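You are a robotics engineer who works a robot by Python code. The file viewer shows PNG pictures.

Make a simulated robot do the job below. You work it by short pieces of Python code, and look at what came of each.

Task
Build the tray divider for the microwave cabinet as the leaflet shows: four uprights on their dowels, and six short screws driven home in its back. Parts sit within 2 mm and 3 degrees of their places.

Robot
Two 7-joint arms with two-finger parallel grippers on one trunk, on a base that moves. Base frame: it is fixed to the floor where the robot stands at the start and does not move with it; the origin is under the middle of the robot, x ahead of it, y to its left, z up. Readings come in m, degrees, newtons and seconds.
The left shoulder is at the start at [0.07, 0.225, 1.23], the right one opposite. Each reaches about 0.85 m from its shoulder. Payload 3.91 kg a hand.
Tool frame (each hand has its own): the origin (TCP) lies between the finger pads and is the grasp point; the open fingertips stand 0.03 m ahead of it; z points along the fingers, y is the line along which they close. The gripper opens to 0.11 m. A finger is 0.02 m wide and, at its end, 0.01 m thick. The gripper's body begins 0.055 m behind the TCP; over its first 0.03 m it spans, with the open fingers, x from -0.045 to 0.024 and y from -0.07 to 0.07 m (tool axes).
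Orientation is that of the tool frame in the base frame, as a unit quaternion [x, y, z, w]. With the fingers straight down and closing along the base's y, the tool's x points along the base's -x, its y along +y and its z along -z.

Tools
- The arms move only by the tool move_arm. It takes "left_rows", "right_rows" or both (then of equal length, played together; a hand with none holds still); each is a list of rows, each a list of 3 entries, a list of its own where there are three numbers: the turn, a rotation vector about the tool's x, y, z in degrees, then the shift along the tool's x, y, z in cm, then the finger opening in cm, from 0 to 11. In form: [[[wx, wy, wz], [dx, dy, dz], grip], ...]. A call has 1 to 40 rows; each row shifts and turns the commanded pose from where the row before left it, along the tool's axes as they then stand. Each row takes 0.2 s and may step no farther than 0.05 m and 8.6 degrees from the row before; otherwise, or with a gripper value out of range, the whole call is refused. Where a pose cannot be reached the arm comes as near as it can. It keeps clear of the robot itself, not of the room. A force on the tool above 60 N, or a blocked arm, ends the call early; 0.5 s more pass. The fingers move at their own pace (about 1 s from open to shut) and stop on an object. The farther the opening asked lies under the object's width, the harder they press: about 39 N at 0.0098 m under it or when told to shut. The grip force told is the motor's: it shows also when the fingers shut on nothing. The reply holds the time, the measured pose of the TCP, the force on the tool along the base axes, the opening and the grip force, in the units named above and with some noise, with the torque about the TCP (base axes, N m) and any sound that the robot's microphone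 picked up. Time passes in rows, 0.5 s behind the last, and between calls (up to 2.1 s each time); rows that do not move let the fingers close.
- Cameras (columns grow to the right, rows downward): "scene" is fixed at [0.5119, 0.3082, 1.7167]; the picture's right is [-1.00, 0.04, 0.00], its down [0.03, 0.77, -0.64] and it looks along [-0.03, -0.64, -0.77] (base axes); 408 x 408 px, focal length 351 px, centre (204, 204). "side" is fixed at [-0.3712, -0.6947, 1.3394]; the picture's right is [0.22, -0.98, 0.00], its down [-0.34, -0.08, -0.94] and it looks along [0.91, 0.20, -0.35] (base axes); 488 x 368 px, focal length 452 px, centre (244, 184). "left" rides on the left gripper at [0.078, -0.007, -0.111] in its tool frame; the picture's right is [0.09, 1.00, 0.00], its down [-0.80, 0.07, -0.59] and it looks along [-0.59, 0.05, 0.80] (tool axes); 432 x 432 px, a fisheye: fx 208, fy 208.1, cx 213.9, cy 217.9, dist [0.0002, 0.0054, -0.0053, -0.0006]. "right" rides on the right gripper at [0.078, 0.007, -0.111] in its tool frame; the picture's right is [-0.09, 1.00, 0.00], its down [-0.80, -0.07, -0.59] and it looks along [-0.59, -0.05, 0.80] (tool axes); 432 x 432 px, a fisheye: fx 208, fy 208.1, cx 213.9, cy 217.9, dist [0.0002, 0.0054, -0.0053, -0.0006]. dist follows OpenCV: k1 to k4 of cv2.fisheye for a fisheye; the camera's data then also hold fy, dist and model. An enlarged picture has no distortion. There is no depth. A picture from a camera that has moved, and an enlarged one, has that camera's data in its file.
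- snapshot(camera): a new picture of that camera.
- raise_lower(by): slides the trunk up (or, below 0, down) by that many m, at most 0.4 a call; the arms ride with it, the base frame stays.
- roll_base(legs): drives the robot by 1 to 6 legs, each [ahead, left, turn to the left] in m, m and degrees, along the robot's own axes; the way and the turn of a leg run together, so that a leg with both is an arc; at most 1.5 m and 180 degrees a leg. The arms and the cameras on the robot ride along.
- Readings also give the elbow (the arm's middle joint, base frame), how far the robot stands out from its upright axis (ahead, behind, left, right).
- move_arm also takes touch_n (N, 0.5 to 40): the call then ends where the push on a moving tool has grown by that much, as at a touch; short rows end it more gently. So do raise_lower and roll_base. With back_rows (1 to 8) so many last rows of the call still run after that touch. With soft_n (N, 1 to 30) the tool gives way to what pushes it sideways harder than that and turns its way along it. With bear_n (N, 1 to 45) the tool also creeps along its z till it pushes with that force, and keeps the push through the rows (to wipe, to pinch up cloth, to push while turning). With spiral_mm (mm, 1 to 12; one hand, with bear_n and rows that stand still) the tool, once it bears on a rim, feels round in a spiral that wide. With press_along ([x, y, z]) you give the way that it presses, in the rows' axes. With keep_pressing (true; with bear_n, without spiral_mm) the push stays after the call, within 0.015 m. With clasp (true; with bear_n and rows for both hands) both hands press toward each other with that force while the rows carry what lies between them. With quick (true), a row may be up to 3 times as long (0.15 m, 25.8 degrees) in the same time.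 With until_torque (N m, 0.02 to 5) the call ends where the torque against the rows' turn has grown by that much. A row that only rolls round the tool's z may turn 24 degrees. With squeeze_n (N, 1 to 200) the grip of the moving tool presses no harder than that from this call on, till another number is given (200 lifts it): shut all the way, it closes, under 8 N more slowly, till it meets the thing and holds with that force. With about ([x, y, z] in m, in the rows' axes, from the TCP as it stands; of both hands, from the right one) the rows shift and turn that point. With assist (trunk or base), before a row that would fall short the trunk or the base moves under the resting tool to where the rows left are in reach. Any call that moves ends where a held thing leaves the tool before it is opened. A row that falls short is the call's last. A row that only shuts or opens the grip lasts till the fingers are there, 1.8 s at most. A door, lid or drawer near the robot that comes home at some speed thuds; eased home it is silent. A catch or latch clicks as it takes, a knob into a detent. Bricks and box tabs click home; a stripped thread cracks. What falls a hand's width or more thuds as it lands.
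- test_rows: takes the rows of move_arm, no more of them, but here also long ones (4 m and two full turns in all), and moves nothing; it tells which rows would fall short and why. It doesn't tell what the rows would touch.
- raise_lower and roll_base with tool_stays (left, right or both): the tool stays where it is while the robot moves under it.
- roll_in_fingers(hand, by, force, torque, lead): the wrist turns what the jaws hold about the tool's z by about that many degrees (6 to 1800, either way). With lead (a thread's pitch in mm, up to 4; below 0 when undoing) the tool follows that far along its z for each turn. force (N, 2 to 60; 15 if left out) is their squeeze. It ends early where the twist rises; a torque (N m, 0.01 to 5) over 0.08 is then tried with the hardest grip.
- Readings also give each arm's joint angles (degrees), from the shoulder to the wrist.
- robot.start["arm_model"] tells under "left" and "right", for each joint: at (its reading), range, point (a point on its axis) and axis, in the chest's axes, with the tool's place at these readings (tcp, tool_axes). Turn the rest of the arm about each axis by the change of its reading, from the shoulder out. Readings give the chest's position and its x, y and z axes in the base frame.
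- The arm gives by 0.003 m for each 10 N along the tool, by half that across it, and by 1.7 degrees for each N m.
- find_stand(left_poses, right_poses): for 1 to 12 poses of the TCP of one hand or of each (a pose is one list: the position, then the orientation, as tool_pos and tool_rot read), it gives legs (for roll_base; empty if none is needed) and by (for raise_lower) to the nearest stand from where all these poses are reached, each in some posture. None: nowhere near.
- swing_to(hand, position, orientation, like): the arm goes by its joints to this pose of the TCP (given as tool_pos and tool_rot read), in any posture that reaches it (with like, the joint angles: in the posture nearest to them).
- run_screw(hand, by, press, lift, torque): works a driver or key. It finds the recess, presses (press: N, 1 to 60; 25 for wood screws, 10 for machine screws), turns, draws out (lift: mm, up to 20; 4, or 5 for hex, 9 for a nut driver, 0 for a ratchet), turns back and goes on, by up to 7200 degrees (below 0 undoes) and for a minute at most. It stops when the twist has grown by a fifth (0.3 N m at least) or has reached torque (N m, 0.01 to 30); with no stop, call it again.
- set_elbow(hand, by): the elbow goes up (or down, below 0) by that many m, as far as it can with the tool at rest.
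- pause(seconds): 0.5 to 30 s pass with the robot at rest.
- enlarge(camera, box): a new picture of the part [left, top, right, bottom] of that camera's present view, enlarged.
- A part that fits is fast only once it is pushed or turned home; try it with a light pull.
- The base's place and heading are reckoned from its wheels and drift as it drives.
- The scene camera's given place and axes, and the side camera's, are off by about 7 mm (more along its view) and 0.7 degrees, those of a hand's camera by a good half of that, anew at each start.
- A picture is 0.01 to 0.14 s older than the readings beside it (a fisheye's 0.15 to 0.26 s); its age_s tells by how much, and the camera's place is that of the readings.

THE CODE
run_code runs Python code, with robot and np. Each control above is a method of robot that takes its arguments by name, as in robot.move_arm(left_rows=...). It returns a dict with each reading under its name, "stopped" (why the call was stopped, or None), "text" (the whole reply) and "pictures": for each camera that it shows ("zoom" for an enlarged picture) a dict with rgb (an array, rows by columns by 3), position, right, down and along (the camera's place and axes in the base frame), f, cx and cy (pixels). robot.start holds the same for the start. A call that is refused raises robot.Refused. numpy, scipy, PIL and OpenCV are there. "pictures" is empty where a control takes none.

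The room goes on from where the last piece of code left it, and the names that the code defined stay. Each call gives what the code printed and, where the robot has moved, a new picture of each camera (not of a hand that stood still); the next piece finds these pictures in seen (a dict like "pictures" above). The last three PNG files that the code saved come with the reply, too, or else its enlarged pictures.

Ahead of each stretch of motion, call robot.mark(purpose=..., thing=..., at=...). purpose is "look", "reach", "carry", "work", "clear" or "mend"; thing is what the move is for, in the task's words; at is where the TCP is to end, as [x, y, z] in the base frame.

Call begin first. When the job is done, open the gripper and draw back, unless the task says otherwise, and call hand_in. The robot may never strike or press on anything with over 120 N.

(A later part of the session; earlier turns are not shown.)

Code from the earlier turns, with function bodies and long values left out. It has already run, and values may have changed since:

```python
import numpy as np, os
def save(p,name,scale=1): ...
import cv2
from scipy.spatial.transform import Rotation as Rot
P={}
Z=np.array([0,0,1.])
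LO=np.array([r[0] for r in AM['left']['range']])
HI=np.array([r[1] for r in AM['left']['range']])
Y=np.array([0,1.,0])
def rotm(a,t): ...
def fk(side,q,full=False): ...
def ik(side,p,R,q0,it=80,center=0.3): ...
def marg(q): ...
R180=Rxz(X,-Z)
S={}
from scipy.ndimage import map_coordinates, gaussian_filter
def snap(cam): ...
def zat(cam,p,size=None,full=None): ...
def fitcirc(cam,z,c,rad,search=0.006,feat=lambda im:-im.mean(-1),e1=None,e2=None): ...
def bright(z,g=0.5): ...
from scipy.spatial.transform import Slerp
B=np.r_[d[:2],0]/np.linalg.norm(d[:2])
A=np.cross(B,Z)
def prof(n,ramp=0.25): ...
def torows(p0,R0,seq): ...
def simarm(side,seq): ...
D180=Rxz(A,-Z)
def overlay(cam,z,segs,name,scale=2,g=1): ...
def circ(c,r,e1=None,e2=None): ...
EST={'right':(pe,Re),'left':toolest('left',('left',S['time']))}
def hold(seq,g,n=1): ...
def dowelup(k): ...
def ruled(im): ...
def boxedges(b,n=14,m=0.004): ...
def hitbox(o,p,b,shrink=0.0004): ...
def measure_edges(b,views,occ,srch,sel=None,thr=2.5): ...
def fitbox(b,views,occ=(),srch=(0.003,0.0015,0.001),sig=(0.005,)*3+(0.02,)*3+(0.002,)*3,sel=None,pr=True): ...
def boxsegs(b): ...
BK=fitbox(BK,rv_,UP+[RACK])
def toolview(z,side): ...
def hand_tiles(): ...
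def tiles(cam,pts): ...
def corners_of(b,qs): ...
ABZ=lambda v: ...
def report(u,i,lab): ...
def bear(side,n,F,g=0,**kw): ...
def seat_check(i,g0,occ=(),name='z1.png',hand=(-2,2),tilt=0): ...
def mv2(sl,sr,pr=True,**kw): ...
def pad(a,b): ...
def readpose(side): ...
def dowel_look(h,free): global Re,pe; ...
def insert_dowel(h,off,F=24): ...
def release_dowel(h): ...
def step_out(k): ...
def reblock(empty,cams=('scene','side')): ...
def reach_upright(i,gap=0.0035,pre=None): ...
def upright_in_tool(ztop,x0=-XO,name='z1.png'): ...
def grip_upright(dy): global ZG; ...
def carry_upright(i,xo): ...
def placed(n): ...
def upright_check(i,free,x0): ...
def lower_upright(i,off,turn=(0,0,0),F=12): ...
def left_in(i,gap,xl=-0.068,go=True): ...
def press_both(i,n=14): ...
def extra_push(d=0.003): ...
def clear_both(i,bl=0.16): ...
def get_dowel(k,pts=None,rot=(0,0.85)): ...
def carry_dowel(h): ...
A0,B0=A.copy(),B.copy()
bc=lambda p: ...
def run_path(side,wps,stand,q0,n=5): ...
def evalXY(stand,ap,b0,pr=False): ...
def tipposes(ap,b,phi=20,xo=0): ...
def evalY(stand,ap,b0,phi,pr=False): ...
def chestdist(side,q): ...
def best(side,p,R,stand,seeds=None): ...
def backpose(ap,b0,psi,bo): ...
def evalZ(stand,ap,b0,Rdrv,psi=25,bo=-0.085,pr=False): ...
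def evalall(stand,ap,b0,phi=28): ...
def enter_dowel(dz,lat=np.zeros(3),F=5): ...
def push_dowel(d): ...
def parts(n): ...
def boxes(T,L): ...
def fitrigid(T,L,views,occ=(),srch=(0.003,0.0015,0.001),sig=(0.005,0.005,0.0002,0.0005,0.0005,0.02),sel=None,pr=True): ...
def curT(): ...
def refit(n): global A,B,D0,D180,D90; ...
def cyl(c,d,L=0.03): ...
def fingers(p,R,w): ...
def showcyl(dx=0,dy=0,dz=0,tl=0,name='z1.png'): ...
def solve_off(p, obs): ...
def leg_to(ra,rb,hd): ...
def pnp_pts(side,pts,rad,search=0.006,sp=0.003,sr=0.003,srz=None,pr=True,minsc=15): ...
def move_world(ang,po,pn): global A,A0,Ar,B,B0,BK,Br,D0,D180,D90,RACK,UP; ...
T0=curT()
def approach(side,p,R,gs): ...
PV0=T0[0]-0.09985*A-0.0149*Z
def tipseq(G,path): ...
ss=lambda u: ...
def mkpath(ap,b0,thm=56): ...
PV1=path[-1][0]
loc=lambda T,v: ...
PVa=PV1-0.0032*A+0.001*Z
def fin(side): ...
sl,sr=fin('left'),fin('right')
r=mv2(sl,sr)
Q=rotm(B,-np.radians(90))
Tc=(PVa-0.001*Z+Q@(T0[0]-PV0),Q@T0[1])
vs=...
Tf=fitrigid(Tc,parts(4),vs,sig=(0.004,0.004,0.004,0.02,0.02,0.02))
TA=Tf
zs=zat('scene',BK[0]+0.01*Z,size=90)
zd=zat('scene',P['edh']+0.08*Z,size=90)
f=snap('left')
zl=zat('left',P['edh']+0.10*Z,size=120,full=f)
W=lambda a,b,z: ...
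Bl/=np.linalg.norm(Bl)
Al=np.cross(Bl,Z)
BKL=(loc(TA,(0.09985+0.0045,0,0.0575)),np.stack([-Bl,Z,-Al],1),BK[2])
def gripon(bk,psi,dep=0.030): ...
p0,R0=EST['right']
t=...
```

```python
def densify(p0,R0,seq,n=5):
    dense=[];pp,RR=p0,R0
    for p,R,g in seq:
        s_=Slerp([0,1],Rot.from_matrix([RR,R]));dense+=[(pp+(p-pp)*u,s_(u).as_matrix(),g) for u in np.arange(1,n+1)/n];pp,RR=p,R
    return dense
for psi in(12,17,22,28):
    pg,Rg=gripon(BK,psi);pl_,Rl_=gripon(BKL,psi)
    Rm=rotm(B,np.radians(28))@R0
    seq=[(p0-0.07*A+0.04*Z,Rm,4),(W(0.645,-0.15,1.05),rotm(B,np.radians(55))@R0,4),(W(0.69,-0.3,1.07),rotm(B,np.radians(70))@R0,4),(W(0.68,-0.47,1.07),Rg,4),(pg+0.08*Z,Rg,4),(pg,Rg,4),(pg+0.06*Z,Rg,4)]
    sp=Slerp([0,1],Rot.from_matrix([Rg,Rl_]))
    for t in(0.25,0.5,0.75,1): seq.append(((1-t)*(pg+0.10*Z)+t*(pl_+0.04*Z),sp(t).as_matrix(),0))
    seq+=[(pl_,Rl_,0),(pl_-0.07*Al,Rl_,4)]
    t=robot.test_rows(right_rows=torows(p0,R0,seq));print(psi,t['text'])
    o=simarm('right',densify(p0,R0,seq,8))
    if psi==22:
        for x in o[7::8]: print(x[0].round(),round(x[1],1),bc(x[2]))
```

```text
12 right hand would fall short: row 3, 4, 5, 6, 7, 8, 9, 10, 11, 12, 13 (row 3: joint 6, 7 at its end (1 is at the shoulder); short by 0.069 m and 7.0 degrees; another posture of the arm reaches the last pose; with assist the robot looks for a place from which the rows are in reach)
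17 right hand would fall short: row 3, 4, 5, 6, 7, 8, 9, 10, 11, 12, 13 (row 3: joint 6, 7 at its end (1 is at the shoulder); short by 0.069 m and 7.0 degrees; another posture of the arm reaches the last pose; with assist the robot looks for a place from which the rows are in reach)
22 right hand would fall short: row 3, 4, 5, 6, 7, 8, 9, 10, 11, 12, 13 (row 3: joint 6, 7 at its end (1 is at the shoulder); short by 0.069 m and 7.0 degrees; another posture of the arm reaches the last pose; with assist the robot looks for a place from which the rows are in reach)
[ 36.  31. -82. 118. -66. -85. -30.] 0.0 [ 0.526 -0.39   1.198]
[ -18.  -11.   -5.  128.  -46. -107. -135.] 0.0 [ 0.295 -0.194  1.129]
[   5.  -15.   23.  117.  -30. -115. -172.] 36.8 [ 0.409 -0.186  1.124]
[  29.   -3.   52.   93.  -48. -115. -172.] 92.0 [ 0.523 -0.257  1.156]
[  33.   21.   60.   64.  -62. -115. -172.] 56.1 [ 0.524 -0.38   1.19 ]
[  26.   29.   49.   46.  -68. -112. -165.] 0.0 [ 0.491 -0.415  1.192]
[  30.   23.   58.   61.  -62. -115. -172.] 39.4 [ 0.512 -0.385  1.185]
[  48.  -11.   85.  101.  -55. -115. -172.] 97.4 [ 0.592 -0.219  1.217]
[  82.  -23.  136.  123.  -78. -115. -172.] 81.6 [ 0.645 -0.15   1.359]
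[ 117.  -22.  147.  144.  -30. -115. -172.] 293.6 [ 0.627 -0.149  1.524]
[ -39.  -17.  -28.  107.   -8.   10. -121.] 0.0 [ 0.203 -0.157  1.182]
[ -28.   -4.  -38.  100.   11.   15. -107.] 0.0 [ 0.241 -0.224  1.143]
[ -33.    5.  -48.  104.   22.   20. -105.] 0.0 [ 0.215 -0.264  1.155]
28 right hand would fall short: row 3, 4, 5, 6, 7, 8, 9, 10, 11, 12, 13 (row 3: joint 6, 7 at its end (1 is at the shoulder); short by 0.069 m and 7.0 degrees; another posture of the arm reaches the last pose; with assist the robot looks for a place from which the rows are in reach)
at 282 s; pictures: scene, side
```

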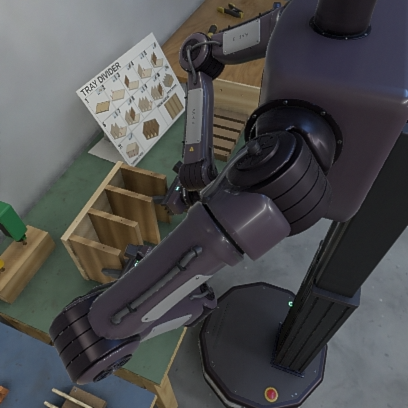

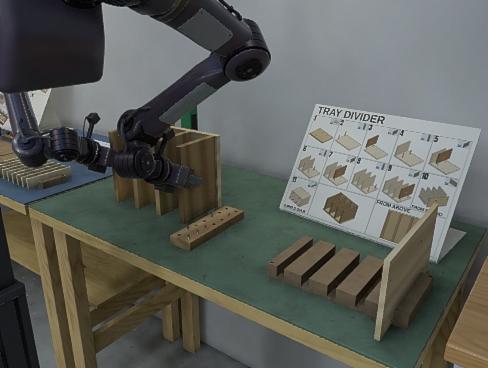

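```python
def swivel(side,q):
    tp,TR,pts,axs=fk(side,q,True);sh=pts[1];w=pts[5];n=(w-sh)/np.linalg.norm(w-sh);e=pts[3]-sh;e=e-n*(e@n)
    d=-Z-n*(-Z@n);d/=np.linalg.norm(d);o=np.cross(n,d)*(-1 if side=='right' else 1)
    return np.degrees(np.arctan2(e@o,e@d))
def iksw(side,p,R,sw,q0,it=25):
    q=np.array(q0,float)
    for k in range(it):
        tp,TR,pts,axs=fk(side,q,True);s0=swivel(side,q)
        e=np.r_[p-tp,0.25*cv2.Rodrigues(R@TR.T)[0].ravel(),0.2*np.radians((sw-s0+180)%360-180)]
        if np.linalg.norm(e)<1e-4: break
        js=np.array([((swivel(side,q+0.1*np.eye(7)[i])-s0+180)%360-180)/0.1 if i<5 else 0 for i in range(7)])
        J=np.r_[np.cross(axs,tp-pts).T,0.25*axs.T,0.2*js[None]]
        dq=np.degrees(J.T@np.linalg.solve(J@J.T+1e-5*np.eye(7),e));dq*=min(1,20/np.abs(dq).max());q=q+dq
    return q,np.linalg.norm(e)*1000
def tochest(p,R):
    C=np.array(S['chest axes']).T;return C.T@(p-np.array(S['chest position'])),C.T@R
def swmap(side,seq,q0,sws):
    q=np.array(q0,float);s0=swivel(side,q);print('now',round(s0));print('     ',' '.join('%4d'%s for s in sws));Q={}
    p,R=tochest(*seq[0][:2]);i0=int(np.argmin(np.abs(np.array(sws)-s0)))
    for rng in(range(i0,len(sws)),range(i0,-1,-1)):
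        qq=q.copy()
        for i in rng: qq,e=iksw(side,p,R,sws[i],qq);Q[i]=qq
    out=[]
    for k,(p,R,g) in enumerate(seq):
        p,R=tochest(p,R);row=[]
        for i,s in enumerate(sws):
            qq,e=iksw(side,p,R,s,Q[i],12);Q[i]=qq;m=np.minimum(qq-LO,HI-qq);row.append('   x' if e>2 else '%4d'%m.min() if m.min()>0 else '  j%d'%(m.argmin()+1))
        out.append(dict(Q));print('%4d '%k,' '.join(row))
    return out
psi=20;pg,Rg=gripon(BK,psi);pl_,Rl_=gripon(BKL,psi)
seq=[(p0-0.07*A+0.04*Z,Rm,4),(W(0.645,-0.15,1.05),rotm(B,np.radians(55))@R0,4),(W(0.69,-0.3,1.07),rotm(B,np.radians(70))@R0,4),(W(0.68,-0.47,1.07),Rg,4),(pg+0.08*Z,Rg,4),(pg,Rg,4),(pg+0.06*Z,Rg,4)]
sp=Slerp([0,1],Rot.from_matrix([Rg,Rl_]))
for t in(0.25,0.5,0.75,1): seq.append(((1-t)*(pg+0.10*Z)+t*(pl_+0.04*Z),sp(t).as_matrix(),0))
seq+=[(pl_,Rl_,0)]
sws=list(range(-15,166,15))
o=swmap('right',[(p0,R0,0)]+densify(p0,R0,seq,2),S['right_joint angles'],sws)
```

```text
now 106
       -15    0   15   30   45   60   75   90  105  120  135  150  165
   0    j5   j5   j5   j5   j5   j5   j5   j5   j5   j5   j5   j3   j3
   1    j5   j5   j5   j5   j5   j5   j5   21   j5   j5    0   j3   j2
   2    j5   j5   j5   j5   j5   j5   j5   j5   j5    6    9    1   j2
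   3    j5   j5   16   j5   j5   j5   j5    0   10   18   10    2   j3
   4     8   10    6   j5   j5   j5   j5   j5   10   16    8   j3   j3
   5    j6   j7   j7   j5   j5   j5   j5   j5    8   18    1   j3   j3
   6    j6   j7   j7   j5   j5   j5   j5   j5    1   15   j3   j3   j3
   7    j6   j7   j7   j5   j5   j5   j5   j5   j5    6   j3   j3   j3
   8    j6   j7   j7   j5   j5   j5   j5   j5   j5   j5    1   j3   j3
   9    j6   j7   j7   j5   j5   j5   j5   j5   j5   j5    4   j3   j3
  10    j6   j7   j7    x    x    x   j5   j5   j5   j5   j5   j3   j3
  11    j6   j7   j7    x    x    x   j5   j5   j5   j5   j5    9   j3
  12     x    x   j7   j5   j5   j5   j5   j5   j5   j5    0   10   j3
  13    j6    x   j7    x    x    x   j5   j5   j5   j5    0   10   j3
  14     x    x   j7   j6    x    x   j5   j5   j5   j5   j5    3   j3
  15    j6   j5   j7   j6    x   j5   j5   j5   j5    4   j3   j3   j3
  16    j6   j5   j7   j6   j5   j5   j5   j5    9   j3   j3   j3   j3
  17    j6   j5   j7   j6   j5   j5    2   16   j1   j3   j3   j3   j3
  18    j6   j5   j7   j4   j5   12   18   17   j1   j3   j3   j3   j3
  19    j6   j5   j7   j4   12   11   11   10   j1   j3   j3   j3   j3
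  20    j5   12   j7   j4   11   12   12   13   j1   j3   j3   j3   j3
  21    j5   21   j5   j5   23   20    8   j5   j1   j5   j5   j5   j5
  22    j5   35   j5   j5    1   j5   j5   j5   j1   j5   j5   j5   j5
  23    j5   34   j5   j5    2   j5   j5   j5   j1   j5   j5   j5   j5
  24    j5   34   j5   j5    2   j5   j5   j5   j1   j5   j5   j5   j5
at 282 s; pictures: none, as the robot has not moved
```

```python
rng=np.random.default_rng(0)
def allik(side,p,R,n=40):
    p,R=tochest(p,R);res=[]
    for i in range(n):
        q,e,a=ik(side,p,R,LO+(HI-LO)*(0.15+0.7*rng.random(7)),it=45)
        if e<0.5 and a<0.2 and not any(np.abs(q-x).max()<15 for x in res): res.append(q)
    return sorted(res,key=lambda q:-marg(q))
def simfrom(side,q,seq):
    o=[]
    for p,R,g in seq:
        q,e,a=ik(side,*tochest(p,R),q,it=12,center=0.3);o.append((q,e+a))
    return o
def gripon(bk,psi,dep=0.030,flip=False):
    c,R,d=bk;return c+R@np.array([0,0,d[2]/2-dep]),R@rotm(Y,np.radians(psi))@R180@(rotm(Z,np.pi) if flip else np.eye(3))
def carryback(pg,Rg,pl_,Rl_,n=16):
    sp=Slerp([0,1],Rot.from_matrix([Rg,Rl_]))
    return [(pg+0.03*Z,Rg,0),(pg+0.06*Z,Rg,0)]+[((1-t)*(pg+0.08*Z)+t*(pl_+0.04*Z),sp(t).as_matrix(),0) for t in np.arange(1,n+1)/n]+[(pl_,Rl_,0)]
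for flip in(False,True):
    for psi in(0,10,20):
        pg,Rg=gripon(BK,psi,flip=flip);pl_,Rl_=gripon(BKL,psi,flip=flip)
        print('flip',flip,'psi',psi,'lay',[(q.round().tolist(),int(marg(q))) for q in allik('right',pl_,Rl_,14)][:3])
        for q in allik('right',pg,Rg,20)[:3]:
            o=simfrom('right',q,carryback(pg,Rg,pl_,Rl_));u=simfrom('right',q,[(pg+0.04*Z,Rg,0),(pg+0.075*Z,Rg,0)])
            print('   ',q.round(),int(marg(q)),'sw',int(swivel('right',q)),'up',int(marg(u[-1][0])),'err %.1f'%max(x[1] for x in o),'min',int(min(marg(x[0]) for x in o)),'end',o[-1][0].round())
```

```text
flip False psi 0 lay [([-4.0, -4.0, -71.0, 81.0, 72.0, 7.0, -85.0], 11), ([-20.0, -11.0, -52.0, 87.0, 49.0, 22.0, -99.0], 11)]
    [ 50.  81. -80.  71. -60.   4. -98.] 23 sw 123 up 13 err 0.0 min 3 end [ -2.  -3. -75.  81.  75.   4. -84.]
    [ 11.  15.  45.  78.  23. -97. 112.] 17 sw 0 up 5 err 349.7 min 0 end [-41. -23.   5.  89. -47.  27. 172.]
    [ 13.  19.  38.  73.  54. -98.  87.] 16 sw 1 up 2 err 349.7 min 0 end [-41. -23.   5.  89. -47.  27. 172.]
flip False psi 10 lay [([-13.0, 1.0, -61.0, 92.0, 51.0, 12.0, -92.0], 24), ([1.0, 6.0, -77.0, 88.0, 67.0, 1.0, -82.0], 16), ([-33.0, -15.0, -36.0, 96.0, 15.0, 23.0, -115.0], 7)]
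    [  84.   71. -124.   62.  -63.   15.  -94.] 21 sw 139 up 7 err 0.0 min 2 end [  9.   7. -88.  86.  76.  -7. -77.]
    [ 85.  23. 126.  64.  57.  20.  -0.] 20 sw -130 up 22 err 314.5 min 0 end [170. 147. 108. 100.  61.   2. -89.]
    [  12.   20.   45.   73.  -10. -102.  143.] 12 sw 6 up 1 err 329.9 min 0 end [-40. -23.   8.  92. -52.  17. 172.]
flip False psi 20 lay [([-13.0, 8.0, -58.0, 97.0, 39.0, 9.0, -91.0], 31), ([5.0, 15.0, -80.0, 94.0, 60.0, -1.0, -78.0], 24), ([-32.0, -10.0, -33.0, 100.0, 5.0, 16.0, -113.0], 13)]
    [ 83.  26. 130.  54.  58.  35.   5.] 17 sw -136 up 22 err 447.1 min 0 end [170. 147. 111. 102.  49.   3. -86.]
    [  82.   58. -132.   48.  -69.   26.  -96.] 14 sw 154 up 2 err 0.0 min 2 end [ 21.  15. -99.  91.  75. -14. -69.]
    [ 74.  24. 115.  46.  74.  21.  20.] 10 sw -122 up 9 err 447.1 min 0 end [170. 147. 111. 102.  49.   3. -86.]
flip True psi 0 lay [([-7.0, -5.0, -69.0, 82.0, 69.0, 10.0, 93.0], 14), ([-30.0, -19.0, -41.0, 89.0, 31.0, 29.0, 69.0], 4)]
    [  77.   81. -113.   72.  -55.    8.   86.] 28 sw 129 up 14 err 0.0 min 0 end [ -1.  -3. -75.  80.  76.   4.  97.]
    [ 44.  81. -73.  70. -61.   3.  81.] 22 sw 121 up 12 err 0.0 min 4 end [ -2.  -3. -74.  81.  75.   5.  96.]
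    [ 15.  16.  61.  74. -47. -98. -14.] 17 sw -1 up 3 err 357.2 min 0 end [-32. -20. -39.  90.  27.  30.  67.]
flip True psi 10 lay [([73.0, -11.0, -137.0, 94.0, -33.0, -111.0, -103.0], 4), ([67.0, -9.0, -131.0, 92.0, -51.0, -114.0, -92.0], 1)]
    [  68.   72. -100.   59.  -70.    8.   80.] 14 sw 129 up 3 err 0.0 min 3 end [  9.   7. -87.  86.  76.  -7. 103.]
    [  14.   20.   51.   70.  -32. -103.  -20.] 12 sw 4 up 0 err 329.8 min 0 end [-35. -18. -33.  96.  10.  23.  62.]
    [  19.   22.   56.   63.  -59. -105.    2.] 10 sw 3 up 0 err 329.8 min 0 end [-35. -18. -33.  96.  10.  23.  62.]
flip True psi 20 lay [([-7.0, 11.0, -66.0, 96.0, 47.0, 6.0, 94.0], 34), ([9.0, 15.0, -85.0, 93.0, 64.0, -4.0, 105.0], 20), ([-28.0, -5.0, -38.0, 99.0, 13.0, 16.0, 73.0], 18)]
    [  15.   25.   39.   64.  -17. -107.  -27.] 7 sw 12 up 0 err 434.2 min 0 end [-38. -22. -22.  99. -13.  16.  56.]
    [ 65.  60. -96.  39. -82.   7.  72.] 2 sw 138 up 0 err 12.3 min 0 end [ 20.  15. -98.  91.  74. -13. 110.]
    [ 93.  31. 145.  62.  32.  45. 164.] 1 sw -151 up 9 err 447.1 min 0 end [170. 147. 111. 102.  49.   3.  94.]
at 282 s; pictures: none, as the robot has not moved
```

```python
pit=lambda d:rotm(B,np.radians(d))@D180
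for psi in(0,6,12):
    pg,Rg=gripon(BK,psi);pl_,Rl_=gripon(BKL,psi)
    seq=[(p0-0.022*A+0.02*Z,pit(-52),4),(p0-0.036*A+0.05*Z,pit(-35),4),(p0-0.036*A+0.09*Z,pit(-20),4),(p0-0.02*A+0.135*Z,pit(-8),4),(W(0.70,-0.17,1.085),pit(-5),4),(W(0.70,-0.3,1.07),pit(-3),4),(W(0.68,-0.47,1.06),pit(0),4),(pg+0.07*Z,Rg,4),(pg,Rg,4)]
    t=robot.test_rows(right_rows=torows(p0,R0,seq+carryback(pg,Rg,pl_,Rl_,8)));print(psi,t['text'])
    if psi==6:
        o=simarm('right',densify(p0,R0,seq,8)+carryback(pg,Rg,pl_,Rl_,24))
        for x in o[7:72:8]+o[72::2]: print(x[0].round(),round(x[1],1),int(marg(x[0])),bc(x[2]))
```

```text
0 every row is in reach
6 every row is in reach
[  66.   16. -121.  108.  -57.  -85.   -3.] 0.0 26 [ 0.631 -0.322  1.286]
[ 36.  30. -76. 116. -70. -82. -32.] 0.0 14 [ 0.53  -0.387  1.199]
[  -6.    4.  -27.  121.  -55. -100.  -99.] 0.0 15 [ 0.355 -0.267  1.114]
[  -2.   -8.  -24.  120.  -27. -115. -133.] 0.1 0 [ 0.373 -0.207  1.117]
[  -4.   -5.   -9.  123.  -14. -115. -159.] 0.7 0 [ 0.365 -0.227  1.114]
[   2.  -18.   25.  121.  -36. -115. -172.] 4.9 0 [ 0.394 -0.172  1.126]
[  33.  -13.   72.  104.  -70. -115. -172.] 42.3 0 [ 0.536 -0.205  1.17 ]
[  33.   16.   73.   72.  -74. -115. -172.] 30.8 0 [ 0.528 -0.356  1.181]
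[  21.   23.   61.   61.  -75. -104. -166.] 0.0 5 [ 0.473 -0.389  1.167]
[  26.   19.   68.   66.  -76. -113. -171.] 0.0 0 [ 0.497 -0.371  1.169]
[  39.   10.   79.   80.  -73. -115. -172.] 49.4 0 [ 0.553 -0.324  1.188]
[  45.   -1.   88.   92.  -71. -115. -172.] 59.5 0 [ 0.581 -0.271  1.203]
[  52.  -10.   98.  102.  -71. -115. -172.] 58.9 0 [ 0.602 -0.222  1.228]
[  60.  -18.  109.  111.  -73. -115. -172.] 49.7 0 [ 0.617 -0.18   1.263]
[  71.  -23.  125.  119.  -80. -115. -172.] 34.7 0 [ 0.632 -0.152  1.312]
[  82.  -23.  144.  124.  -84. -115. -172.] 16.6 0 [ 0.644 -0.148  1.36 ]
[  95.  -23.  147.  133.  -78. -107. -172.] 122.7 0 [ 0.649 -0.147  1.423]
[ 115.   -1.  147.  144.  -53. -115. -172.] 278.2 0 [ 0.648 -0.262  1.524]
[ 113.   64.  147.  144.  -48. -115. -172.] 455.2 0 [ 0.487 -0.528  1.447]
[  50.  104.  147.  144.  -19.   50. -115.] 583.2 0 [ 0.293 -0.542  1.455]
[170. 147. 115. 118.  54. -12. -97.] 54.0 0 [ 0.33  -0.403  1.155]
[170. 147. 108. 109.  63.  -5. -97.] 148.7 0 [ 0.328 -0.402  1.155]
[170. 147. 107.  99.  66.   2. -91.] 201.2 0 [ 0.328 -0.402  1.155]
12 every row is in reach
at 282 s; pictures: scene, side
```

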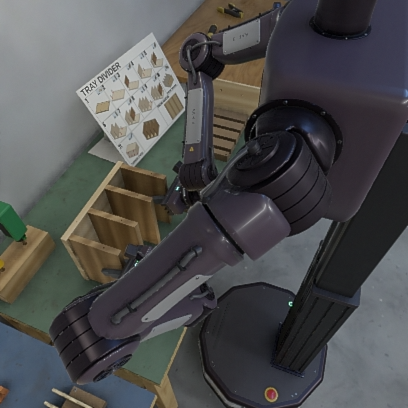

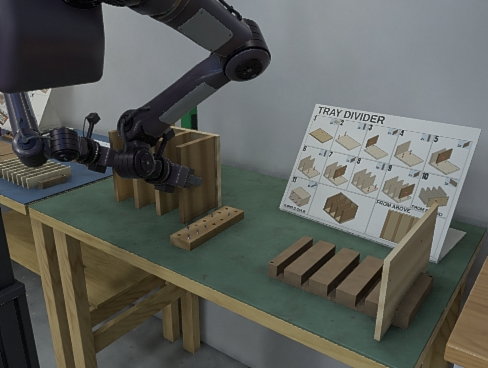

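```python
pL,RL=EST['left'];print(bc(pL),bc(np.array(S['left_elbow'])))
yw=lambda d:rotm(Z,np.radians(d))@D180      # 0: camera ahead, 90: camera left, 180: camera toward robot
ED=P['edh']*[1,1,0]
def tleft(seq,nm):
    t=robot.test_rows(left_rows=torows(pL,RL,seq));print(nm,t['text'])
tail=[(W(0.86,0.22,1.16),yw(130),6),(ED+1.13*Z,yw(180),6),(ED+1.02*Z,yw(180),6),(ED+1.10*Z,yw(180),6),(W(0.93,0.1,1.2),yw(130),6),(W(0.88,-0.02,1.24),yw(60),6),(W(0.78,-0.14,1.2),yw(0),6),(W(0.745,-0.166,1.02),yw(0),6)]
tleft([(pL-0.04*A+0.015*Z,RL,4),(pL-0.08*A+0.03*Z,RL,4),(W(0.60,0.25,1.0),pit(-55),4),(W(0.66,0.29,1.08),rotm(Z,0.5)@pit(-25),4),(W(0.75,0.27,1.14),yw(80),4)]+tail,'low')
tleft([(pL-0.022*A+0.02*Z,pit(-52),4),(pL-0.036*A+0.05*Z,pit(-35),4),(pL-0.036*A+0.09*Z,pit(-20),4),(pL-0.02*A+0.135*Z,pit(-8),4),(W(0.75,0.27,1.14),yw(60),4)]+tail,'up')
for R_,nm in((yw(180),'D0'),(yw(0),'D180')):
    print(nm,[(q.round().tolist(),int(marg(q)),int(swivel('left',q))) for q in allik('left',ED+1.02*Z,R_,24)])
    print('  up',[(q.round().tolist(),int(marg(q)),int(swivel('left',q))) for q in allik('left',ED+1.12*Z,R_,24)])
```

```text
[0.705 0.171 0.957] [0.535 0.389 1.264]
low left hand would fall short: row 7, 8, 9 (row 7: joint 3 at its end (1 is at the shoulder); short by 0.008 m and 3.0 degrees; another posture of the arm reaches the last pose; with assist the robot looks for a place from which the rows are in reach)
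up left hand would fall short: row 7, 8, 9 (row 7: joint 3 at its end (1 is at the shoulder); short by 0.008 m and 3.0 degrees; another posture of the arm reaches the last pose; with assist the robot looks for a place from which the rows are in reach)
D0 [([60.0, -5.0, 1.0, 22.0, 23.0, -81.0, -19.0], 18, -19), ([62.0, 2.0, -4.0, 20.0, -26.0, -80.0, 26.0], 17, 26)]
  up [([62.0, 0.0, 6.0, 35.0, -40.0, -99.0, 36.0], 16, 9), ([72.0, 4.0, -0.0, 18.0, -58.0, -89.0, 54.0], 15, 47), ([60.0, -3.0, -8.0, 38.0, 33.0, -99.0, -27.0], 15, -6), ([72.0, -8.0, -1.0, 17.0, 58.0, -88.0, -51.0], 15, -49), ([56.0, -2.0, -1.0, 44.0, -3.0, -101.0, 4.0], 14, 0)]
D180 [([62.0, -6.0, 3.0, 18.0, 28.0, -79.0, 156.0], 16, -31), ([63.0, 2.0, -5.0, 18.0, -29.0, -79.0, -152.0], 15, 33), ([58.0, 0.0, -2.0, 26.0, -13.0, -84.0, -166.0], 5, 9)]
  up [([71.0, 4.0, 1.0, 19.0, -58.0, -89.0, -126.0], 16, 43), ([62.0, 1.0, 6.0, 34.0, -42.0, -98.0, -142.0], 16, 11), ([60.0, -3.0, -8.0, 37.0, 36.0, -99.0, 151.0], 15, -7), ([74.0, -8.0, 2.0, 13.0, 60.0, -85.0, 127.0], 11, -65)]
at 282 s; pictures: scene, side
```

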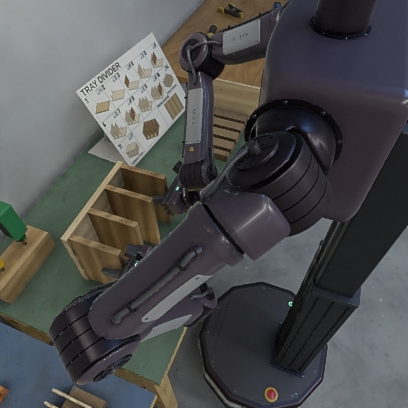

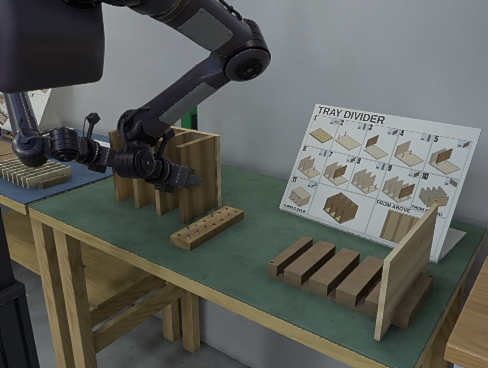

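```python
def short(t):
    s=t['text'];return 'ok' if 'every row' in s else s[s.index('row'):][:125]
psi=8;pg,Rg=gripon(BK,psi);pl_,Rl_=gripon(BKL,psi)
outR=[(p0-0.022*A+0.02*Z,pit(-52),4),(p0-0.036*A+0.05*Z,pit(-35),4),(p0-0.036*A+0.09*Z,pit(-20),4),(p0-0.02*A+0.135*Z,pit(-8),4),(W(0.70,-0.17,1.085),pit(-5),4),(W(0.70,-0.3,1.07),pit(-3),4),(W(0.68,-0.47,1.06),pit(0),4)]
outL=[(pL-0.04*A+0.015*Z,RL,4),(pL-0.08*A+0.03*Z,RL,4),(W(0.60,0.25,1.0),pit(-55),4),(W(0.66,0.29,1.08),rotm(Z,0.5)@pit(-25),4),(W(0.75,0.27,1.14),yw(80),4)]
for dz in(0.0,0.025,0.05,0.075):
    up=lambda s:[(p+dz*Z,R,g) for p,R,g in s]
    tl=[(W(0.86,0.22,1.15),yw(130),6),(ED+1.115*Z,yw(180),6),(ED+1.02*Z,yw(180),6),(ED+1.10*Z,yw(180),6),(W(0.93,0.1,1.2),yw(130),6),(W(0.88,-0.02,1.24),yw(60),6),(W(0.78,-0.14,1.2),yw(0),6),(W(0.745,-0.166,1.02),yw(0),6),(W(0.745,-0.166,1.25),yw(0),6),(W(0.71,0.171,1.25),yw(0),6),(W(0.71,-0.07,1.25),yw(0),6),(W(0.595,-0.165,1.25),yw(0),6),(W(0.595,-0.165,1.02),yw(0),6)]
    print(dz,'L',short(robot.test_rows(left_rows=torows(pL,RL,outL+up(tl)))))
    print(dz,'R',short(robot.test_rows(right_rows=torows(p0,R0,outR+up([(pg+0.07*Z,Rg,4),(pg,Rg,4)]+carryback(pg,Rg,pl_,Rl_,8)+[(pl_-0.075*Al,Rl_,4)])))))
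```

```text
0.0 L row 7, 8, 9, 17, 18 (row 7: joint 3 at its end (1 is at the shoulder); short by 0.009 m and 3.0 degrees; the last pose is in 
0.0 R ok
0.025 L row 7, 8, 9, 17, 18 (row 7: joint 3 at its end (1 is at the shoulder); short by 0.009 m and 3.0 degrees; the last pose is in 
0.025 R ok
0.05 L row 7, 8, 9, 12, 18 (row 7: joint 3 at its end (1 is at the shoulder); short by 0.01 m and 3.0 degrees; the last pose is in r
0.05 R ok
0.075 L row 7, 8, 9, 12, 14, 18 (row 7: joint 3 at its end (1 is at the shoulder); short by 0.013 m and 5.0 degrees; the last pose is
0.075 R row 8, 12, 13, 14, 15, 16, 17, 18, 19, 20, 21 (row 8: joint 3, 5 at its end (1 is at the shoulder); short by 0.01 m and 1.0 d
at 282 s; pictures: scene, side
```

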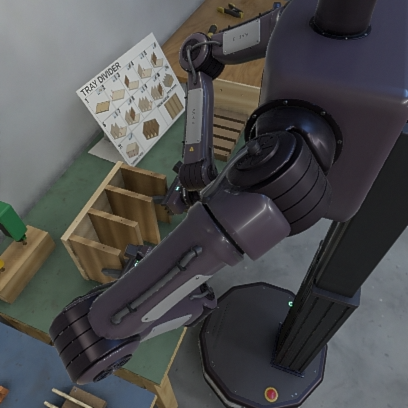

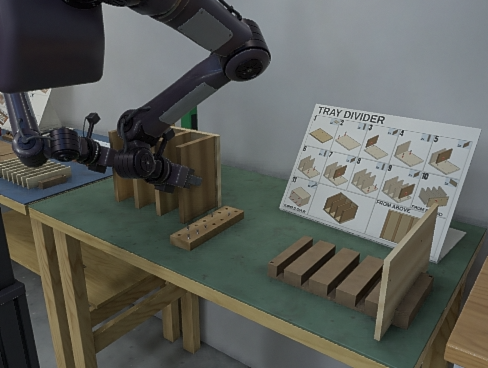

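```python
def ikst(side,p,R,stand,seed,it=60):
    ra,rb,hd,h=stand;Rh=rotm(Z,np.radians(-hd));return ik(side,Rh@(np.array(p)-[ra,rb,h]),Rh@R,seed,it=it)
RB=lambda d:rotm(Z,np.radians(d))@R180
for st in((0.293,-0.031,0.5,1.414),(0.33,-0.031,0.5,1.414),(0.36,-0.031,0.5,1.414),(0.293,-0.08,0.5,1.414),(0.293,-0.031,-8,1.414),(0.293,-0.031,0.5,1.44),(0.33,-0.07,0.5,1.44)):
    print(st)
    for z in(1.02,1.10):
        q,e,a=ikst('left',(0.985,0.178,z),RB(180),st,[95,15,-130,45,-60,55,130]);print('   ',z,q.round(),'e %.1f %.1f'%(e,a),int(marg(q)))
```

```text
(0.293, -0.031, 0.5, 1.414)
    1.02 [  81.   -3. -147.   12.  -24.   67.  159.] e 113.1 24.5 0
    1.1 [  91.   -3. -147.   20.  -46.   64.  140.] e 80.3 14.4 0
(0.33, -0.031, 0.5, 1.414)
    1.02 [  84.    1. -141.   23.  -58.   42.  127.] e 0.0 0.0 6
    1.1 [  94.    6. -133.   34.  -68.   37.  123.] e 0.0 0.0 14
(0.36, -0.031, 0.5, 1.414)
    1.02 [  87.   12. -124.   42.  -64.   23.  125.] e 0.0 0.0 20
    1.1 [  99.   15. -126.   52.  -67.   27.  129.] e 0.0 0.0 16
(0.293, -0.08, 0.5, 1.414)
    1.02 [  80.    1. -147.   11.  -23.   67.  156.] e 109.9 24.4 0
    1.1 [  91.    1. -147.   20.  -46.   64.  136.] e 81.6 14.8 0
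(0.293, -0.031, -8, 1.414)
    1.02 [  83.    9. -144.   21.  -55.   46.  128.] e 0.0 0.0 3
    1.1 [  94.   14. -135.   30.  -68.   39.  121.] e 0.0 0.0 12
(0.293, -0.031, 0.5, 1.44)
    1.02 [  77.   -2. -147.    8.   -8.   68.  172.] e 123.6 30.2 0
    1.1 [  88.   -4. -147.   18.  -41.   64.  144.] e 87.9 16.4 0
(0.33, -0.07, 0.5, 1.44)
    1.02 [  80.    3. -147.   19.  -50.   47.  129.] e 0.7 0.1 0
    1.1 [  91.    8. -133.   30.  -66.   37.  119.] e 0.0 0.0 13
at 282 s; pictures: none, as the robot has not moved
```

```python
f=snap('scene')
for nm,v in [('u0',(0.1212,0.09)),('u1',(0.0404,0.09)),('u2',(-0.0404,0.09)),('u3',(-0.1212,0.09)),('bl',(0.08,-0.0074)),('br',(-0.08,-0.0074))]:
    c=loc(TA,(0.09985,)+v);z=zat('scene',c,full=f)
    p,r_,e,sc=fitcirc('scene',z,c,0.0014,0.0025 if 0 else 0.005,e1=TA[1][:,1],e2=TA[1][:,2]);print(nm,((p-TA[0])@TA[1]*1000).round(2),round(r_*1000,2),round(e*1000,2),round(sc))
SE={'left':[[95,10,-125,60,-65,25,20]],'right':[[60,70,-100,65,-62,8,-96]]}
def evalS(st,psi,yawd=0,pr=False):
    o=[]
    for nm,p,R,seed in [('drv',(0.985,0.178,1.02),RB(180),[87,10,-125,40,-62,25,125]),('drvup',(0.985,0.178,1.10),RB(180),[95,10,-125,50,-65,27,125]),
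        ('R0',(0.595,-0.167,1.01),RB(yawd),[86,-16,-110,87,-71,-2,10+yawd]),('R5',(0.745,-0.167,1.01),RB(yawd),[85,-19,-111,54,-71,8,-15+yawd]),
        ('R0u',(0.595,-0.167,1.22),RB(yawd),[125,-11,-99,100,-67,31,24+yawd]),('R5u',(0.745,-0.167,1.22),RB(yawd),[120,-17,-113,69,-71,39,yawd]),
        ('s0',(0.71,0.172,1.25),RB(yawd),[143,46,-132,129,-69,27,-15+yawd]),('s3',(0.71,-0.07,1.25),RB(yawd),[138,2,-119,110,-48,37,18+yawd]),('sb',(0.808,0.13,1.25),RB(yawd),[130,28,-133,104,-61,29,-20+yawd])]:
        q,e,a=ikst('left',p,R,st,seed,it=30);o.append((nm,marg(q)-e-a,q))
    M0_=np.stack([A0,B0,Z]);pg,Rg=gripon(BK,psi);pl_,Rl_=gripon(BKL,psi)
    for nm,p,R,seed in[('bk',pg,Rg,[70,72,-105,62,-62,12,-95]),('bku',pg+0.07*Z,Rg,[85,72,-120,70,-62,20,-95]),('lay',pl_,Rl_,[-8,3,-68,92,55,8,-88]),('out',pl_-0.07*Al,Rl_,[-20,3,-68,100,55,18,-88])]:
        q,e,a=ikst('right',M0_@p,M0_@R,st,seed,it=30);o.append((nm,marg(q)-e-a,q))
    print(st,psi,' '.join('%s %d'%x[:2] for x in o),'| chest %.3f'%chestdist('right',o[-2][2]),'| min',int(min(x[1] for x in o)))
    if pr:
        for x in o: print(x[0],x[2].round())
for st in((0.293,-0.031,0.5,1.414),(0.34,-0.031,0.5,1.414),(0.34,-0.06,0.5,1.414),(0.31,-0.031,-8,1.414),(0.32,-0.02,-6,1.414),(0.30,-0.0,-12,1.414),(0.33,0.0,-8,1.414),(0.32,0.02,-14,1.414),(0.32,-0.02,-6,1.44)):
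    evalS(st,12)
```

```text
u0 [ 99.85 122.34  90.26] 1.55 0.02 44
u1 [99.85 41.3  90.31] 1.51 0.05 57
u2 [ 99.85 -39.65  90.58] 1.53 0.02 63
u3 [  99.85 -121.14   90.58] 1.52 0.06 52
bl [99.85 81.54 -7.21] 1.35 0.03 81
br [ 99.85 -80.69  -7.18] 1.31 0.02 77
(0.293, -0.031, 0.5, 1.414) 12 drv -137 drvup -94 R0 6 R5 2 R0u 9 R5u 5 s0 13 s3 23 sb 17 bk 14 bku 7 lay 27 out 27 | chest -0.002 | min -137
(0.34, -0.031, 0.5, 1.414) 12 drv 16 drvup 15 R0 4 R5 6 R0u 8 R5u 8 s0 12 s3 25 sb 17 bk 16 bku 5 lay 28 out 28 | chest -0.007 | min 4
(0.34, -0.06, 0.5, 1.414) 12 drv 16 drvup 15 R0 8 R5 11 R0u 14 R5u 13 s0 9 s3 29 sb 15 bk 16 bku 4 lay 23 out 23 | chest -0.018 | min 4
(0.31, -0.031, -8, 1.414) 12 drv 19 drvup 15 R0 13 R5 16 R0u 17 R5u 17 s0 5 s3 26 sb 12 bk 13 bku 8 lay 25 out 28 | chest -0.008 | min 5
(0.32, -0.02, -6, 1.414) 12 drv 19 drvup 15 R0 9 R5 11 R0u 13 R5u 13 s0 8 s3 27 sb 14 bk 14 bku 8 lay 28 out 30 | chest -0.003 | min 8
(0.3, -0.0, -12, 1.414) 12 drv 20 drvup 14 R0 13 R5 15 R0u 16 R5u 17 s0 5 s3 25 sb 12 bk 13 bku 9 lay 29 out 32 | chest -0.000 | min 5
(0.33, 0.0, -8, 1.414) 12 drv 19 drvup 15 R0 7 R5 10 R0u 11 R5u 12 s0 8 s3 29 sb 14 bk 14 bku 8 lay 31 out 33 | chest -0.004 | min 7
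(0.32, 0.02, -14, 1.414) 12 drv 19 drvup 15 R0 10 R5 15 R0u 14 R5u 16 s0 5 s3 27 sb 12 bk 14 bku 9 lay 33 out 37 | chest -0.002 | min 5
(0.32, -0.02, -6, 1.44) 12 drv 16 drvup 17 R0 9 R5 11 R0u 12 R5u 13 s0 9 s3 26 sb 15 bk 17 bku 11 lay 27 out 29 | chest 0.002 | min 9
at 282 s; pictures: 1274_zoom.png, 1275_zoom.png, 1276_zoom.png
```

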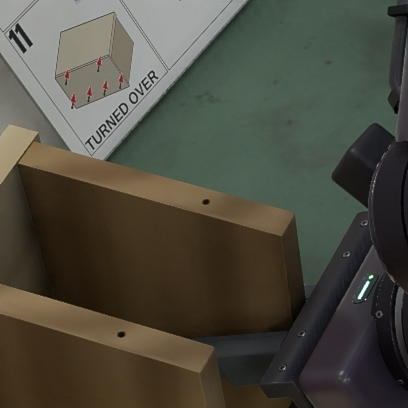

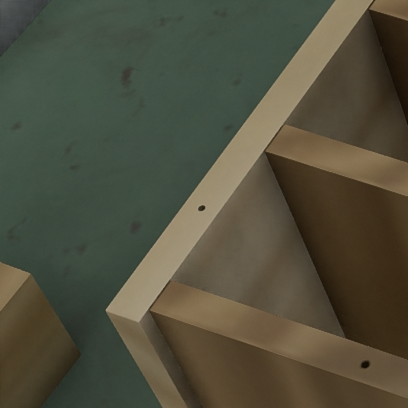

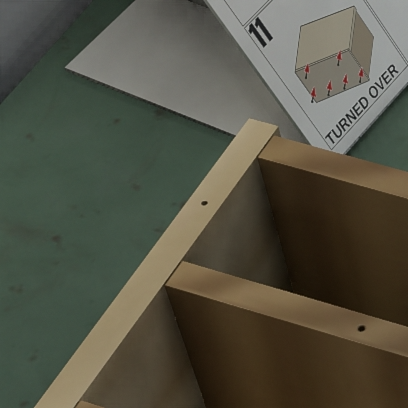

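```python
from scipy.interpolate import PchipInterpolator,CubicSpline
from scipy.spatial.transform import RotationSpline
def kplan(p0,R0,keys,g,vmax=0.04,wmax=7.6,acc=0.28,v0=0.2,v1=0.12,slow0=(0,1),slow1=(0,1),gf=None):
    # smooth rows through key poses; speeds as a share of the row limit
    Ps=np.array([p0]+[k[0] for k in keys]);Rs=Rot.from_matrix([R0]+[k[1] for k in keys])
    d=np.linalg.norm(np.diff(Ps,axis=0),axis=1);a=np.degrees((Rs[1:]*Rs[:-1].inv()).magnitude());s=np.r_[0,np.cumsum(np.hypot(d/vmax,0.6*a/wmax))]
    u=np.linspace(0,s[-1],800);pp=PchipInterpolator(s,Ps@M_B)(u)@M_B.T
    rr=Slerp(s,Rs)(u).as_matrix();rr=Rot.from_matrix(gaussian_filter(np.concatenate([2*rr[:1]-rr[60:0:-1],rr,2*rr[-1:]-rr[-2:-62:-1]]),(14,0,0))[60:-60])
    dl=np.linalg.norm(np.diff(pp,axis=0),axis=1);st=np.maximum(dl/vmax,np.degrees((rr[1:]*rr[:-1].inv()).magnitude())/wmax)+1e-9;L=np.r_[0,np.cumsum(dl)]
    v=np.ones(800);v[L<slow0[0]]=min(1,slow0[1]/vmax);v[L>L[-1]-slow1[0]]=min(1,slow1[1]/vmax);v[0]=min(v[0],v0);v[-1]=min(v[-1],v1)
    for i in range(1,800): v[i]=min(v[i],np.sqrt(v[i-1]**2+2*acc*st[i-1]))
    for i in range(798,-1,-1): v[i]=min(v[i],np.sqrt(v[i+1]**2+2*acc*st[i]))
    T=np.r_[0,np.cumsum(st/(0.5*(v[1:]+v[:-1])))];n=int(np.ceil(T[-1]));ui=np.interp(np.arange(1,n+1)/n*T[-1],T,u);sl_=Slerp(u,rr)
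    out=[(np.array([np.interp(x,u,pp[:,k]) for k in range(3)]),sl_(min(x,u[-1])).as_matrix(),g if gf is None else gf(np.interp(x,u,L))) for x in ui]
    out[-1]=(np.array(keys[-1][0]),keys[-1][1],out[-1][2]);return out
M_B=np.stack([A0,B0,Z],1)
def handpts(w,extra=None):
    bx=lambda x,y,z,n=4:np.stack(np.meshgrid(np.linspace(*x,n),np.linspace(*y,2*n),np.linspace(*z,n)),-1).reshape(-1,3)
    L=[bx((-0.024,0.024),(-0.07,0.07),(-0.12,-0.055),7),bx((-0.045,-0.024),(-0.03,0.03),(-0.10,-0.055)),bx((0.06,0.106),(-0.025,0.025),(-0.14,-0.095)),bx((-0.04,0.04),(-0.04,0.04),(-0.19,-0.12))]
    for s_ in(-1,1): L.append(bx((-0.01,0.01),(s_*w/2,s_*(w/2+0.018)),(-0.055,0.03),5))
    return np.concatenate(L+([extra] if extra is not None else []))
def clear(seq,bxs,extra=None):
    o=[]
    for p,R,g in seq:
        q=p+handpts(g/100,extra)@R.T;o.append(min(np.linalg.norm(np.maximum(np.abs((q-c)@Q)-d/2,0),axis=1).min() for c,Q,d in bxs))
    return np.round(np.array(o)*1000).astype(int)
pRm,RRm=readpose('right');pLm,RLm=readpose('left')
GO=4.6
keysR=[(pRm-0.024*A+0.02*Z,pit(-52)),(pRm-0.040*A+0.05*Z,pit(-36)),(pRm-0.040*A+0.09*Z,pit(-20)),(pRm-0.025*A+0.135*Z-0.005*B,pit(-8)),(W(0.70,-0.17,1.095),pit(-5)),(W(0.71,-0.28,1.075),pit(-3))]
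keysL=[(pLm-0.04*A+0.015*Z,RLm),(pLm-0.08*A+0.03*Z+0.005*B,pit(-60)),(W(0.595,0.24,1.005),pit(-55)),(W(0.59,0.33,1.02),pit(-48))]
sr=[(pRm,RRm,GO)]*3+kplan(pRm,RRm,keysR,GO);sl=[(pLm,RLm,GO)]*3+kplan(pLm,RLm,keysL,GO,vmax=0.025)
print(len(sl),len(sr),clear(sl,boxes(TA,parts(4))),clear(sr,boxes(TA,parts(4))))
sl,sr=pad(sl,sr)
print(ABZ(pRm-EST['right'][0]),ABZ(pLm-EST['left'][0]))
print(robot.test_rows(left_rows=torows(*EST['left'],sl),right_rows=torows(*EST['right'],sr))['text'])
evalS((0.31,-0.025,-6.5,1.414),12,pr=True)
f=snap('scene')
for x_ in(-0.0405,0.0405):
    c=BK[0]+BK[1]@[x_,0.0045,0.036];z=zat('scene',c,full=f);p,r_,e,sc=fitcirc('scene',z,c,0.004,0.006,feat=lambda im:np.abs(im-np.median(im,(0,1))).sum(-1),e1=BK[1][:,0],e2=BK[1][:,2]);print(((p-BK[0])@BK[1]*1000).round(1),r_,e,sc)
save(overlay('scene',z,boxsegs(BK)+[circ(p,0.004,BK[1][:,0],BK[1][:,2])],None,2),'z1.png')
```

```text
16 19 [  5   5   5  12  14  14  13  21  33  41  51  66  84 100 111 116] [  4   4   4   8  15  16  16  16  16  16  15  15  14  39  75 110 138 152 158]
[1.19 0.76 3.04] [-0.79  1.67  3.99]
right hand would fall short: row 13, 14, 15 (row 13: joint 6 at its end (1 is at the shoulder); short by 0.007 m and 0.0 degrees; another posture of the arm reaches the last pose; with assist the robot looks for a place from which the rows are in reach)
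(0.31, -0.025, -6.5, 1.414) 12 drv 14 drvup 15 R0 11 R5 13 R0u 15 R5u 14 s0 7 s3 26 sb 13 bk 13 bku 8 lay 26 out 29 | chest -0.003 | min 7
drv [  84.   11. -132.   26.  -62.   35.  123.]
drvup [  95.   16. -129.   38.  -69.   32.  123.]
R0 [  86.  -12. -114.   92.  -67.   -5.   20.]
R5 [  85.  -10. -113.   66.  -67.    5.   -6.]
R0u [ 127.   -8. -104.  107.  -60.   30.   34.]
R5u [ 122.   -8. -116.   82.  -64.   35.    8.]
s0 [ 144.   54. -132.  128.  -76.   26.  -18.]
s3 [ 136.    8. -120.  108.  -54.   36.   16.]
sb [ 134.   36. -131.  105.  -70.   30.  -23.]
bk [  77.   59. -113.   53.  -70.   13.  -99.]
bku [  95.   64. -125.   63.  -76.   14.  -96.]
lay [ -8.   4. -69.  90.  51.   9. -89.]
out [-19.   6. -70.  96.  51.  17. -95.]
[-41.4   4.5  33.5] 0.0040303899931695445 9.000475441539813e-05 85.72409057617188
[39.7  4.5 33.5] 0.004076146830543277 6.468540091720599e-05 86.27751159667969
at 282 s; pictures: scene, side, z1.png
```

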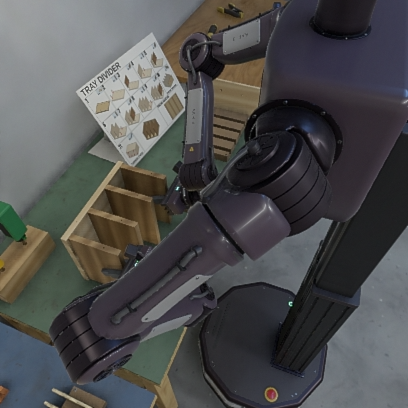

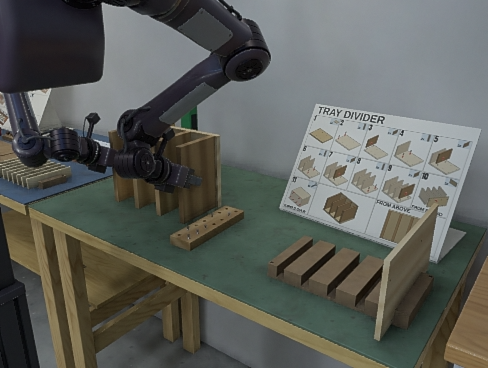

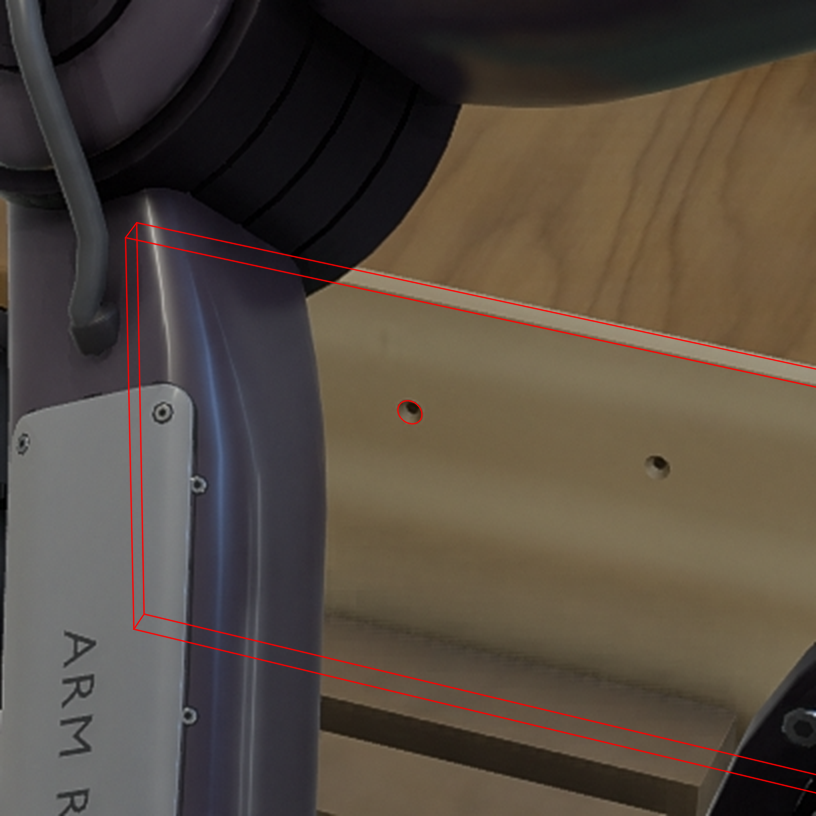

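```python
wrap=lambda q:(np.array(q)+180)%360-180
def cell(side,p,R,sw,seeds):
    res=[]
    for s in seeds:
        for fl in(0,1):
            q=np.array(s,float)
            if fl: q[4]+=180;q[5]*=-1;q[6]+=180
            q,e=iksw(side,p,R,sw,wrap(q),14);q=wrap(q)
            if e<1.5: res.append(q)
    return max(res,key=marg) if res else None
def swmap(side,seq,q0,sws):
    q=np.array(q0,float);s0=swivel(side,q);print('now',round(s0));print('     ',' '.join('%9d'%s for s in sws));Q={};out=[]
    i0=int(np.argmin(np.abs(np.array(sws)-s0)))
    for k,(p,R,g) in enumerate(seq):
        p,R=tochest(p,R);N_={}
        for i in list(range(i0,len(sws)))+list(range(i0-1,-1,-1)):
            seeds=[x for x in(Q.get(i),N_.get(i-1 if i>i0 else i+1)) if x is not None][:1] or [q]
            N_[i]=cell(side,p,R,sws[i],seeds)
        Q={i:(N_[i] if N_[i] is not None else Q.get(i)) for i in N_};out.append(N_)
        def txt(x):
            if x is None: return '        x'
            m=np.minimum(x-LO,HI-x);return '%9s'%(('%d'%m.min() if m.min()>0 else 'j%d'%(m.argmin()+1))+'/%d'%x[5])
        print('%4d '%k,' '.join(txt(N_[i]) for i in range(len(sws))))
    return out
sws=list(range(0,166,15))
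o=swmap('right',sr[2:],S['right_joint angles'],sws)
```

```text
now 106
              0        15        30        45        60        75        90       105       120       135       150       165
   0    j5/-164   j5/-156   j5/-147   j5/-138   j5/-127   j5/-117   j5/-106    j5/-95    j5/-85    j5/-74    j3/-63    j3/-52
   1    j5/-159   j5/-151   j5/-142   j5/-133   j5/-123   j5/-113    j5/-79    j5/-91    j5/-82    j5/-71    j3/-61    j3/-51
   2    j5/-150   j5/-142   j5/-134   j5/-125   j5/-116   j5/-106    j5/-82    j5/-86    j5/-76    j5/-67    j3/-57    j3/-48
   3    j5/-138   j5/-131   j5/-123   j5/-115    j5/-69    j5/-78    11/-84    j5/-78    j5/-69     0/-60    j3/-52    j2/-44
   4    j5/-125   j5/-118   j5/-110   j5/-103    j5/-77    26/-82    j5/-76    j5/-68     4/-60     9/-53     2/-46    j2/-39
   5    j5/-113   j5/-106    j5/-98    j5/-90    j5/-81    j5/-74    j5/-66     3/-58    10/-51    11/-44     4/-38    j2/-33
   6    j5/-103    j5/-95    22/-87    14/-90    j5/-71    j5/-63    j5/-55     5/-47    15/-40    14/-34     6/-29     0/-25
   7     15/-99    19/-95    19/-95    5/-101    j5/-59    j5/-51    j5/-43     6/-36    17/-29    16/-23     8/-19     1/-15
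   8     8/-106    9/-105    6/-108    0/-114    j5/-46    j5/-38    j5/-30     4/-23    17/-16    18/-10      9/-6      1/-2
   9     0/-114   j6/-115   j6/-119   j6/-125    j5/-37    j5/-28    j5/-20     4/-12     17/-5      19/0       8/5      j3/8
  10    j6/-115   j6/-116   j6/-120   j6/-126    j5/-35    j5/-27    j5/-19     4/-11     18/-4      15/1       4/5      j3/8
  11    j6/-116   j6/-117   j6/-121   j6/-127    j5/-34    j5/-26    j5/-18     5/-10     19/-3      11/1      j3/6      j3/8
  12    j6/-116   j7/-118   j6/-122   j6/-128    j5/-33    j5/-25    j5/-17      6/-9     19/-3       7/2      j3/6      j3/9
  13    j7/-116   j6/-117   j6/-122   j6/-128    j5/-33    j5/-25    j5/-17      6/-9     20/-2       3/2      j3/6      j3/9
  14    j7/-115   j6/-117   j6/-121   j6/-128    j5/-33    j5/-25    j5/-17      7/-9     18/-2      j3/2      j3/6      j3/9
  15    j7/-115   j6/-116   j6/-121   j6/-128    j5/-34    j5/-25    j5/-17      7/-9     17/-2      j3/2      j3/7      j3/9
  16    j7/-115   j6/-116   j6/-121   j6/-128    j5/-34    j5/-25    j5/-17      8/-9     16/-2      j3/2      j3/7      j3/9
at 282 s; pictures: none, as the robot has not moved
```

```python
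GO=5.4
yp=lambda y_,p_:rotm(Z,np.radians(y_))@pit(p_)
keysR=[(pRm-0.018*A+0.012*Z,yp(6,-54)),(pRm-0.034*A+0.045*Z,yp(10,-36)),(pRm-0.034*A+0.09*Z,yp(8,-18)),(pRm-0.02*A+0.135*Z-0.005*B,yp(3,-5)),(W(0.70,-0.17,1.095),pit(0)),(W(0.71,-0.28,1.075),pit(2))]
sr=[(pRm,RRm,GO)]*3+kplan(pRm,RRm,keysR,GO);sl=[(pLm,RLm,4.6)]*3+kplan(pLm,RLm,keysL,4.6,vmax=0.025)
print(len(sl),len(sr),clear(sr,boxes(TA,parts(4))))
o=swmap('right',sr[2:11],S['right_joint angles'],list(range(75,151,7)))
sl,sr=pad(sl,sr)
print(robot.test_rows(left_rows=torows(*EST['left'],sl),right_rows=torows(*EST['right'],sr))['text'])
# which posture does the dry run end in? lift the hand higher: only the elbow-out posture can do it
print(short(robot.test_rows(right_rows=torows(*EST['right'],sr+[(sr[-1][0]+0.08*Z,sr[-1][1],4)]))))
```

```text
16 19 [  4   4   4   7  12  15  16  15  16  16  18  20  15  27  63 101 132 152 159]
now 106
             75        82        89        96       103       110       117       124       131       138       145
   0    j5/-117   j5/-112   j5/-107   j5/-102    j5/-96         x    j5/-96   j5/-101   j3/-106   j3/-111   j5/-116
   1     j5/-66   j5/-110    j5/-76    j5/-80    j5/-85    j3/-88    j5/-96   j5/-101   j5/-105   j5/-110   j5/-115
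   2      0/-67    j5/-71     0/-75     0/-79    j3/-83     9/-84    11/-82   j5/-100   j5/-104   j5/-109   j5/-113
   3     16/-69    14/-73     9/-76     6/-78     9/-79    13/-78    12/-75     9/-72     6/-69     2/-66    j3/-62
   4     26/-73    25/-74    24/-74    23/-73    21/-71    18/-69    14/-66    11/-63     7/-61     4/-58     1/-55
   5     24/-70    24/-68    25/-66    25/-63    25/-61    22/-58    18/-55    13/-53    10/-50     6/-48     3/-46
   6      4/-61     7/-58    10/-55    13/-52    17/-49    20/-46    22/-43    17/-41    13/-38     9/-36     5/-34
   7     j5/-50    j5/-47     1/-43     6/-40    11/-37    16/-34    21/-31    21/-28    16/-25    12/-23     8/-21
   8     j5/-39    j5/-35    j5/-31     1/-27     6/-24    12/-21    18/-18    24/-15    19/-12    14/-10     10/-8
every row is in reach
ok
at 282 s; pictures: scene, side
```

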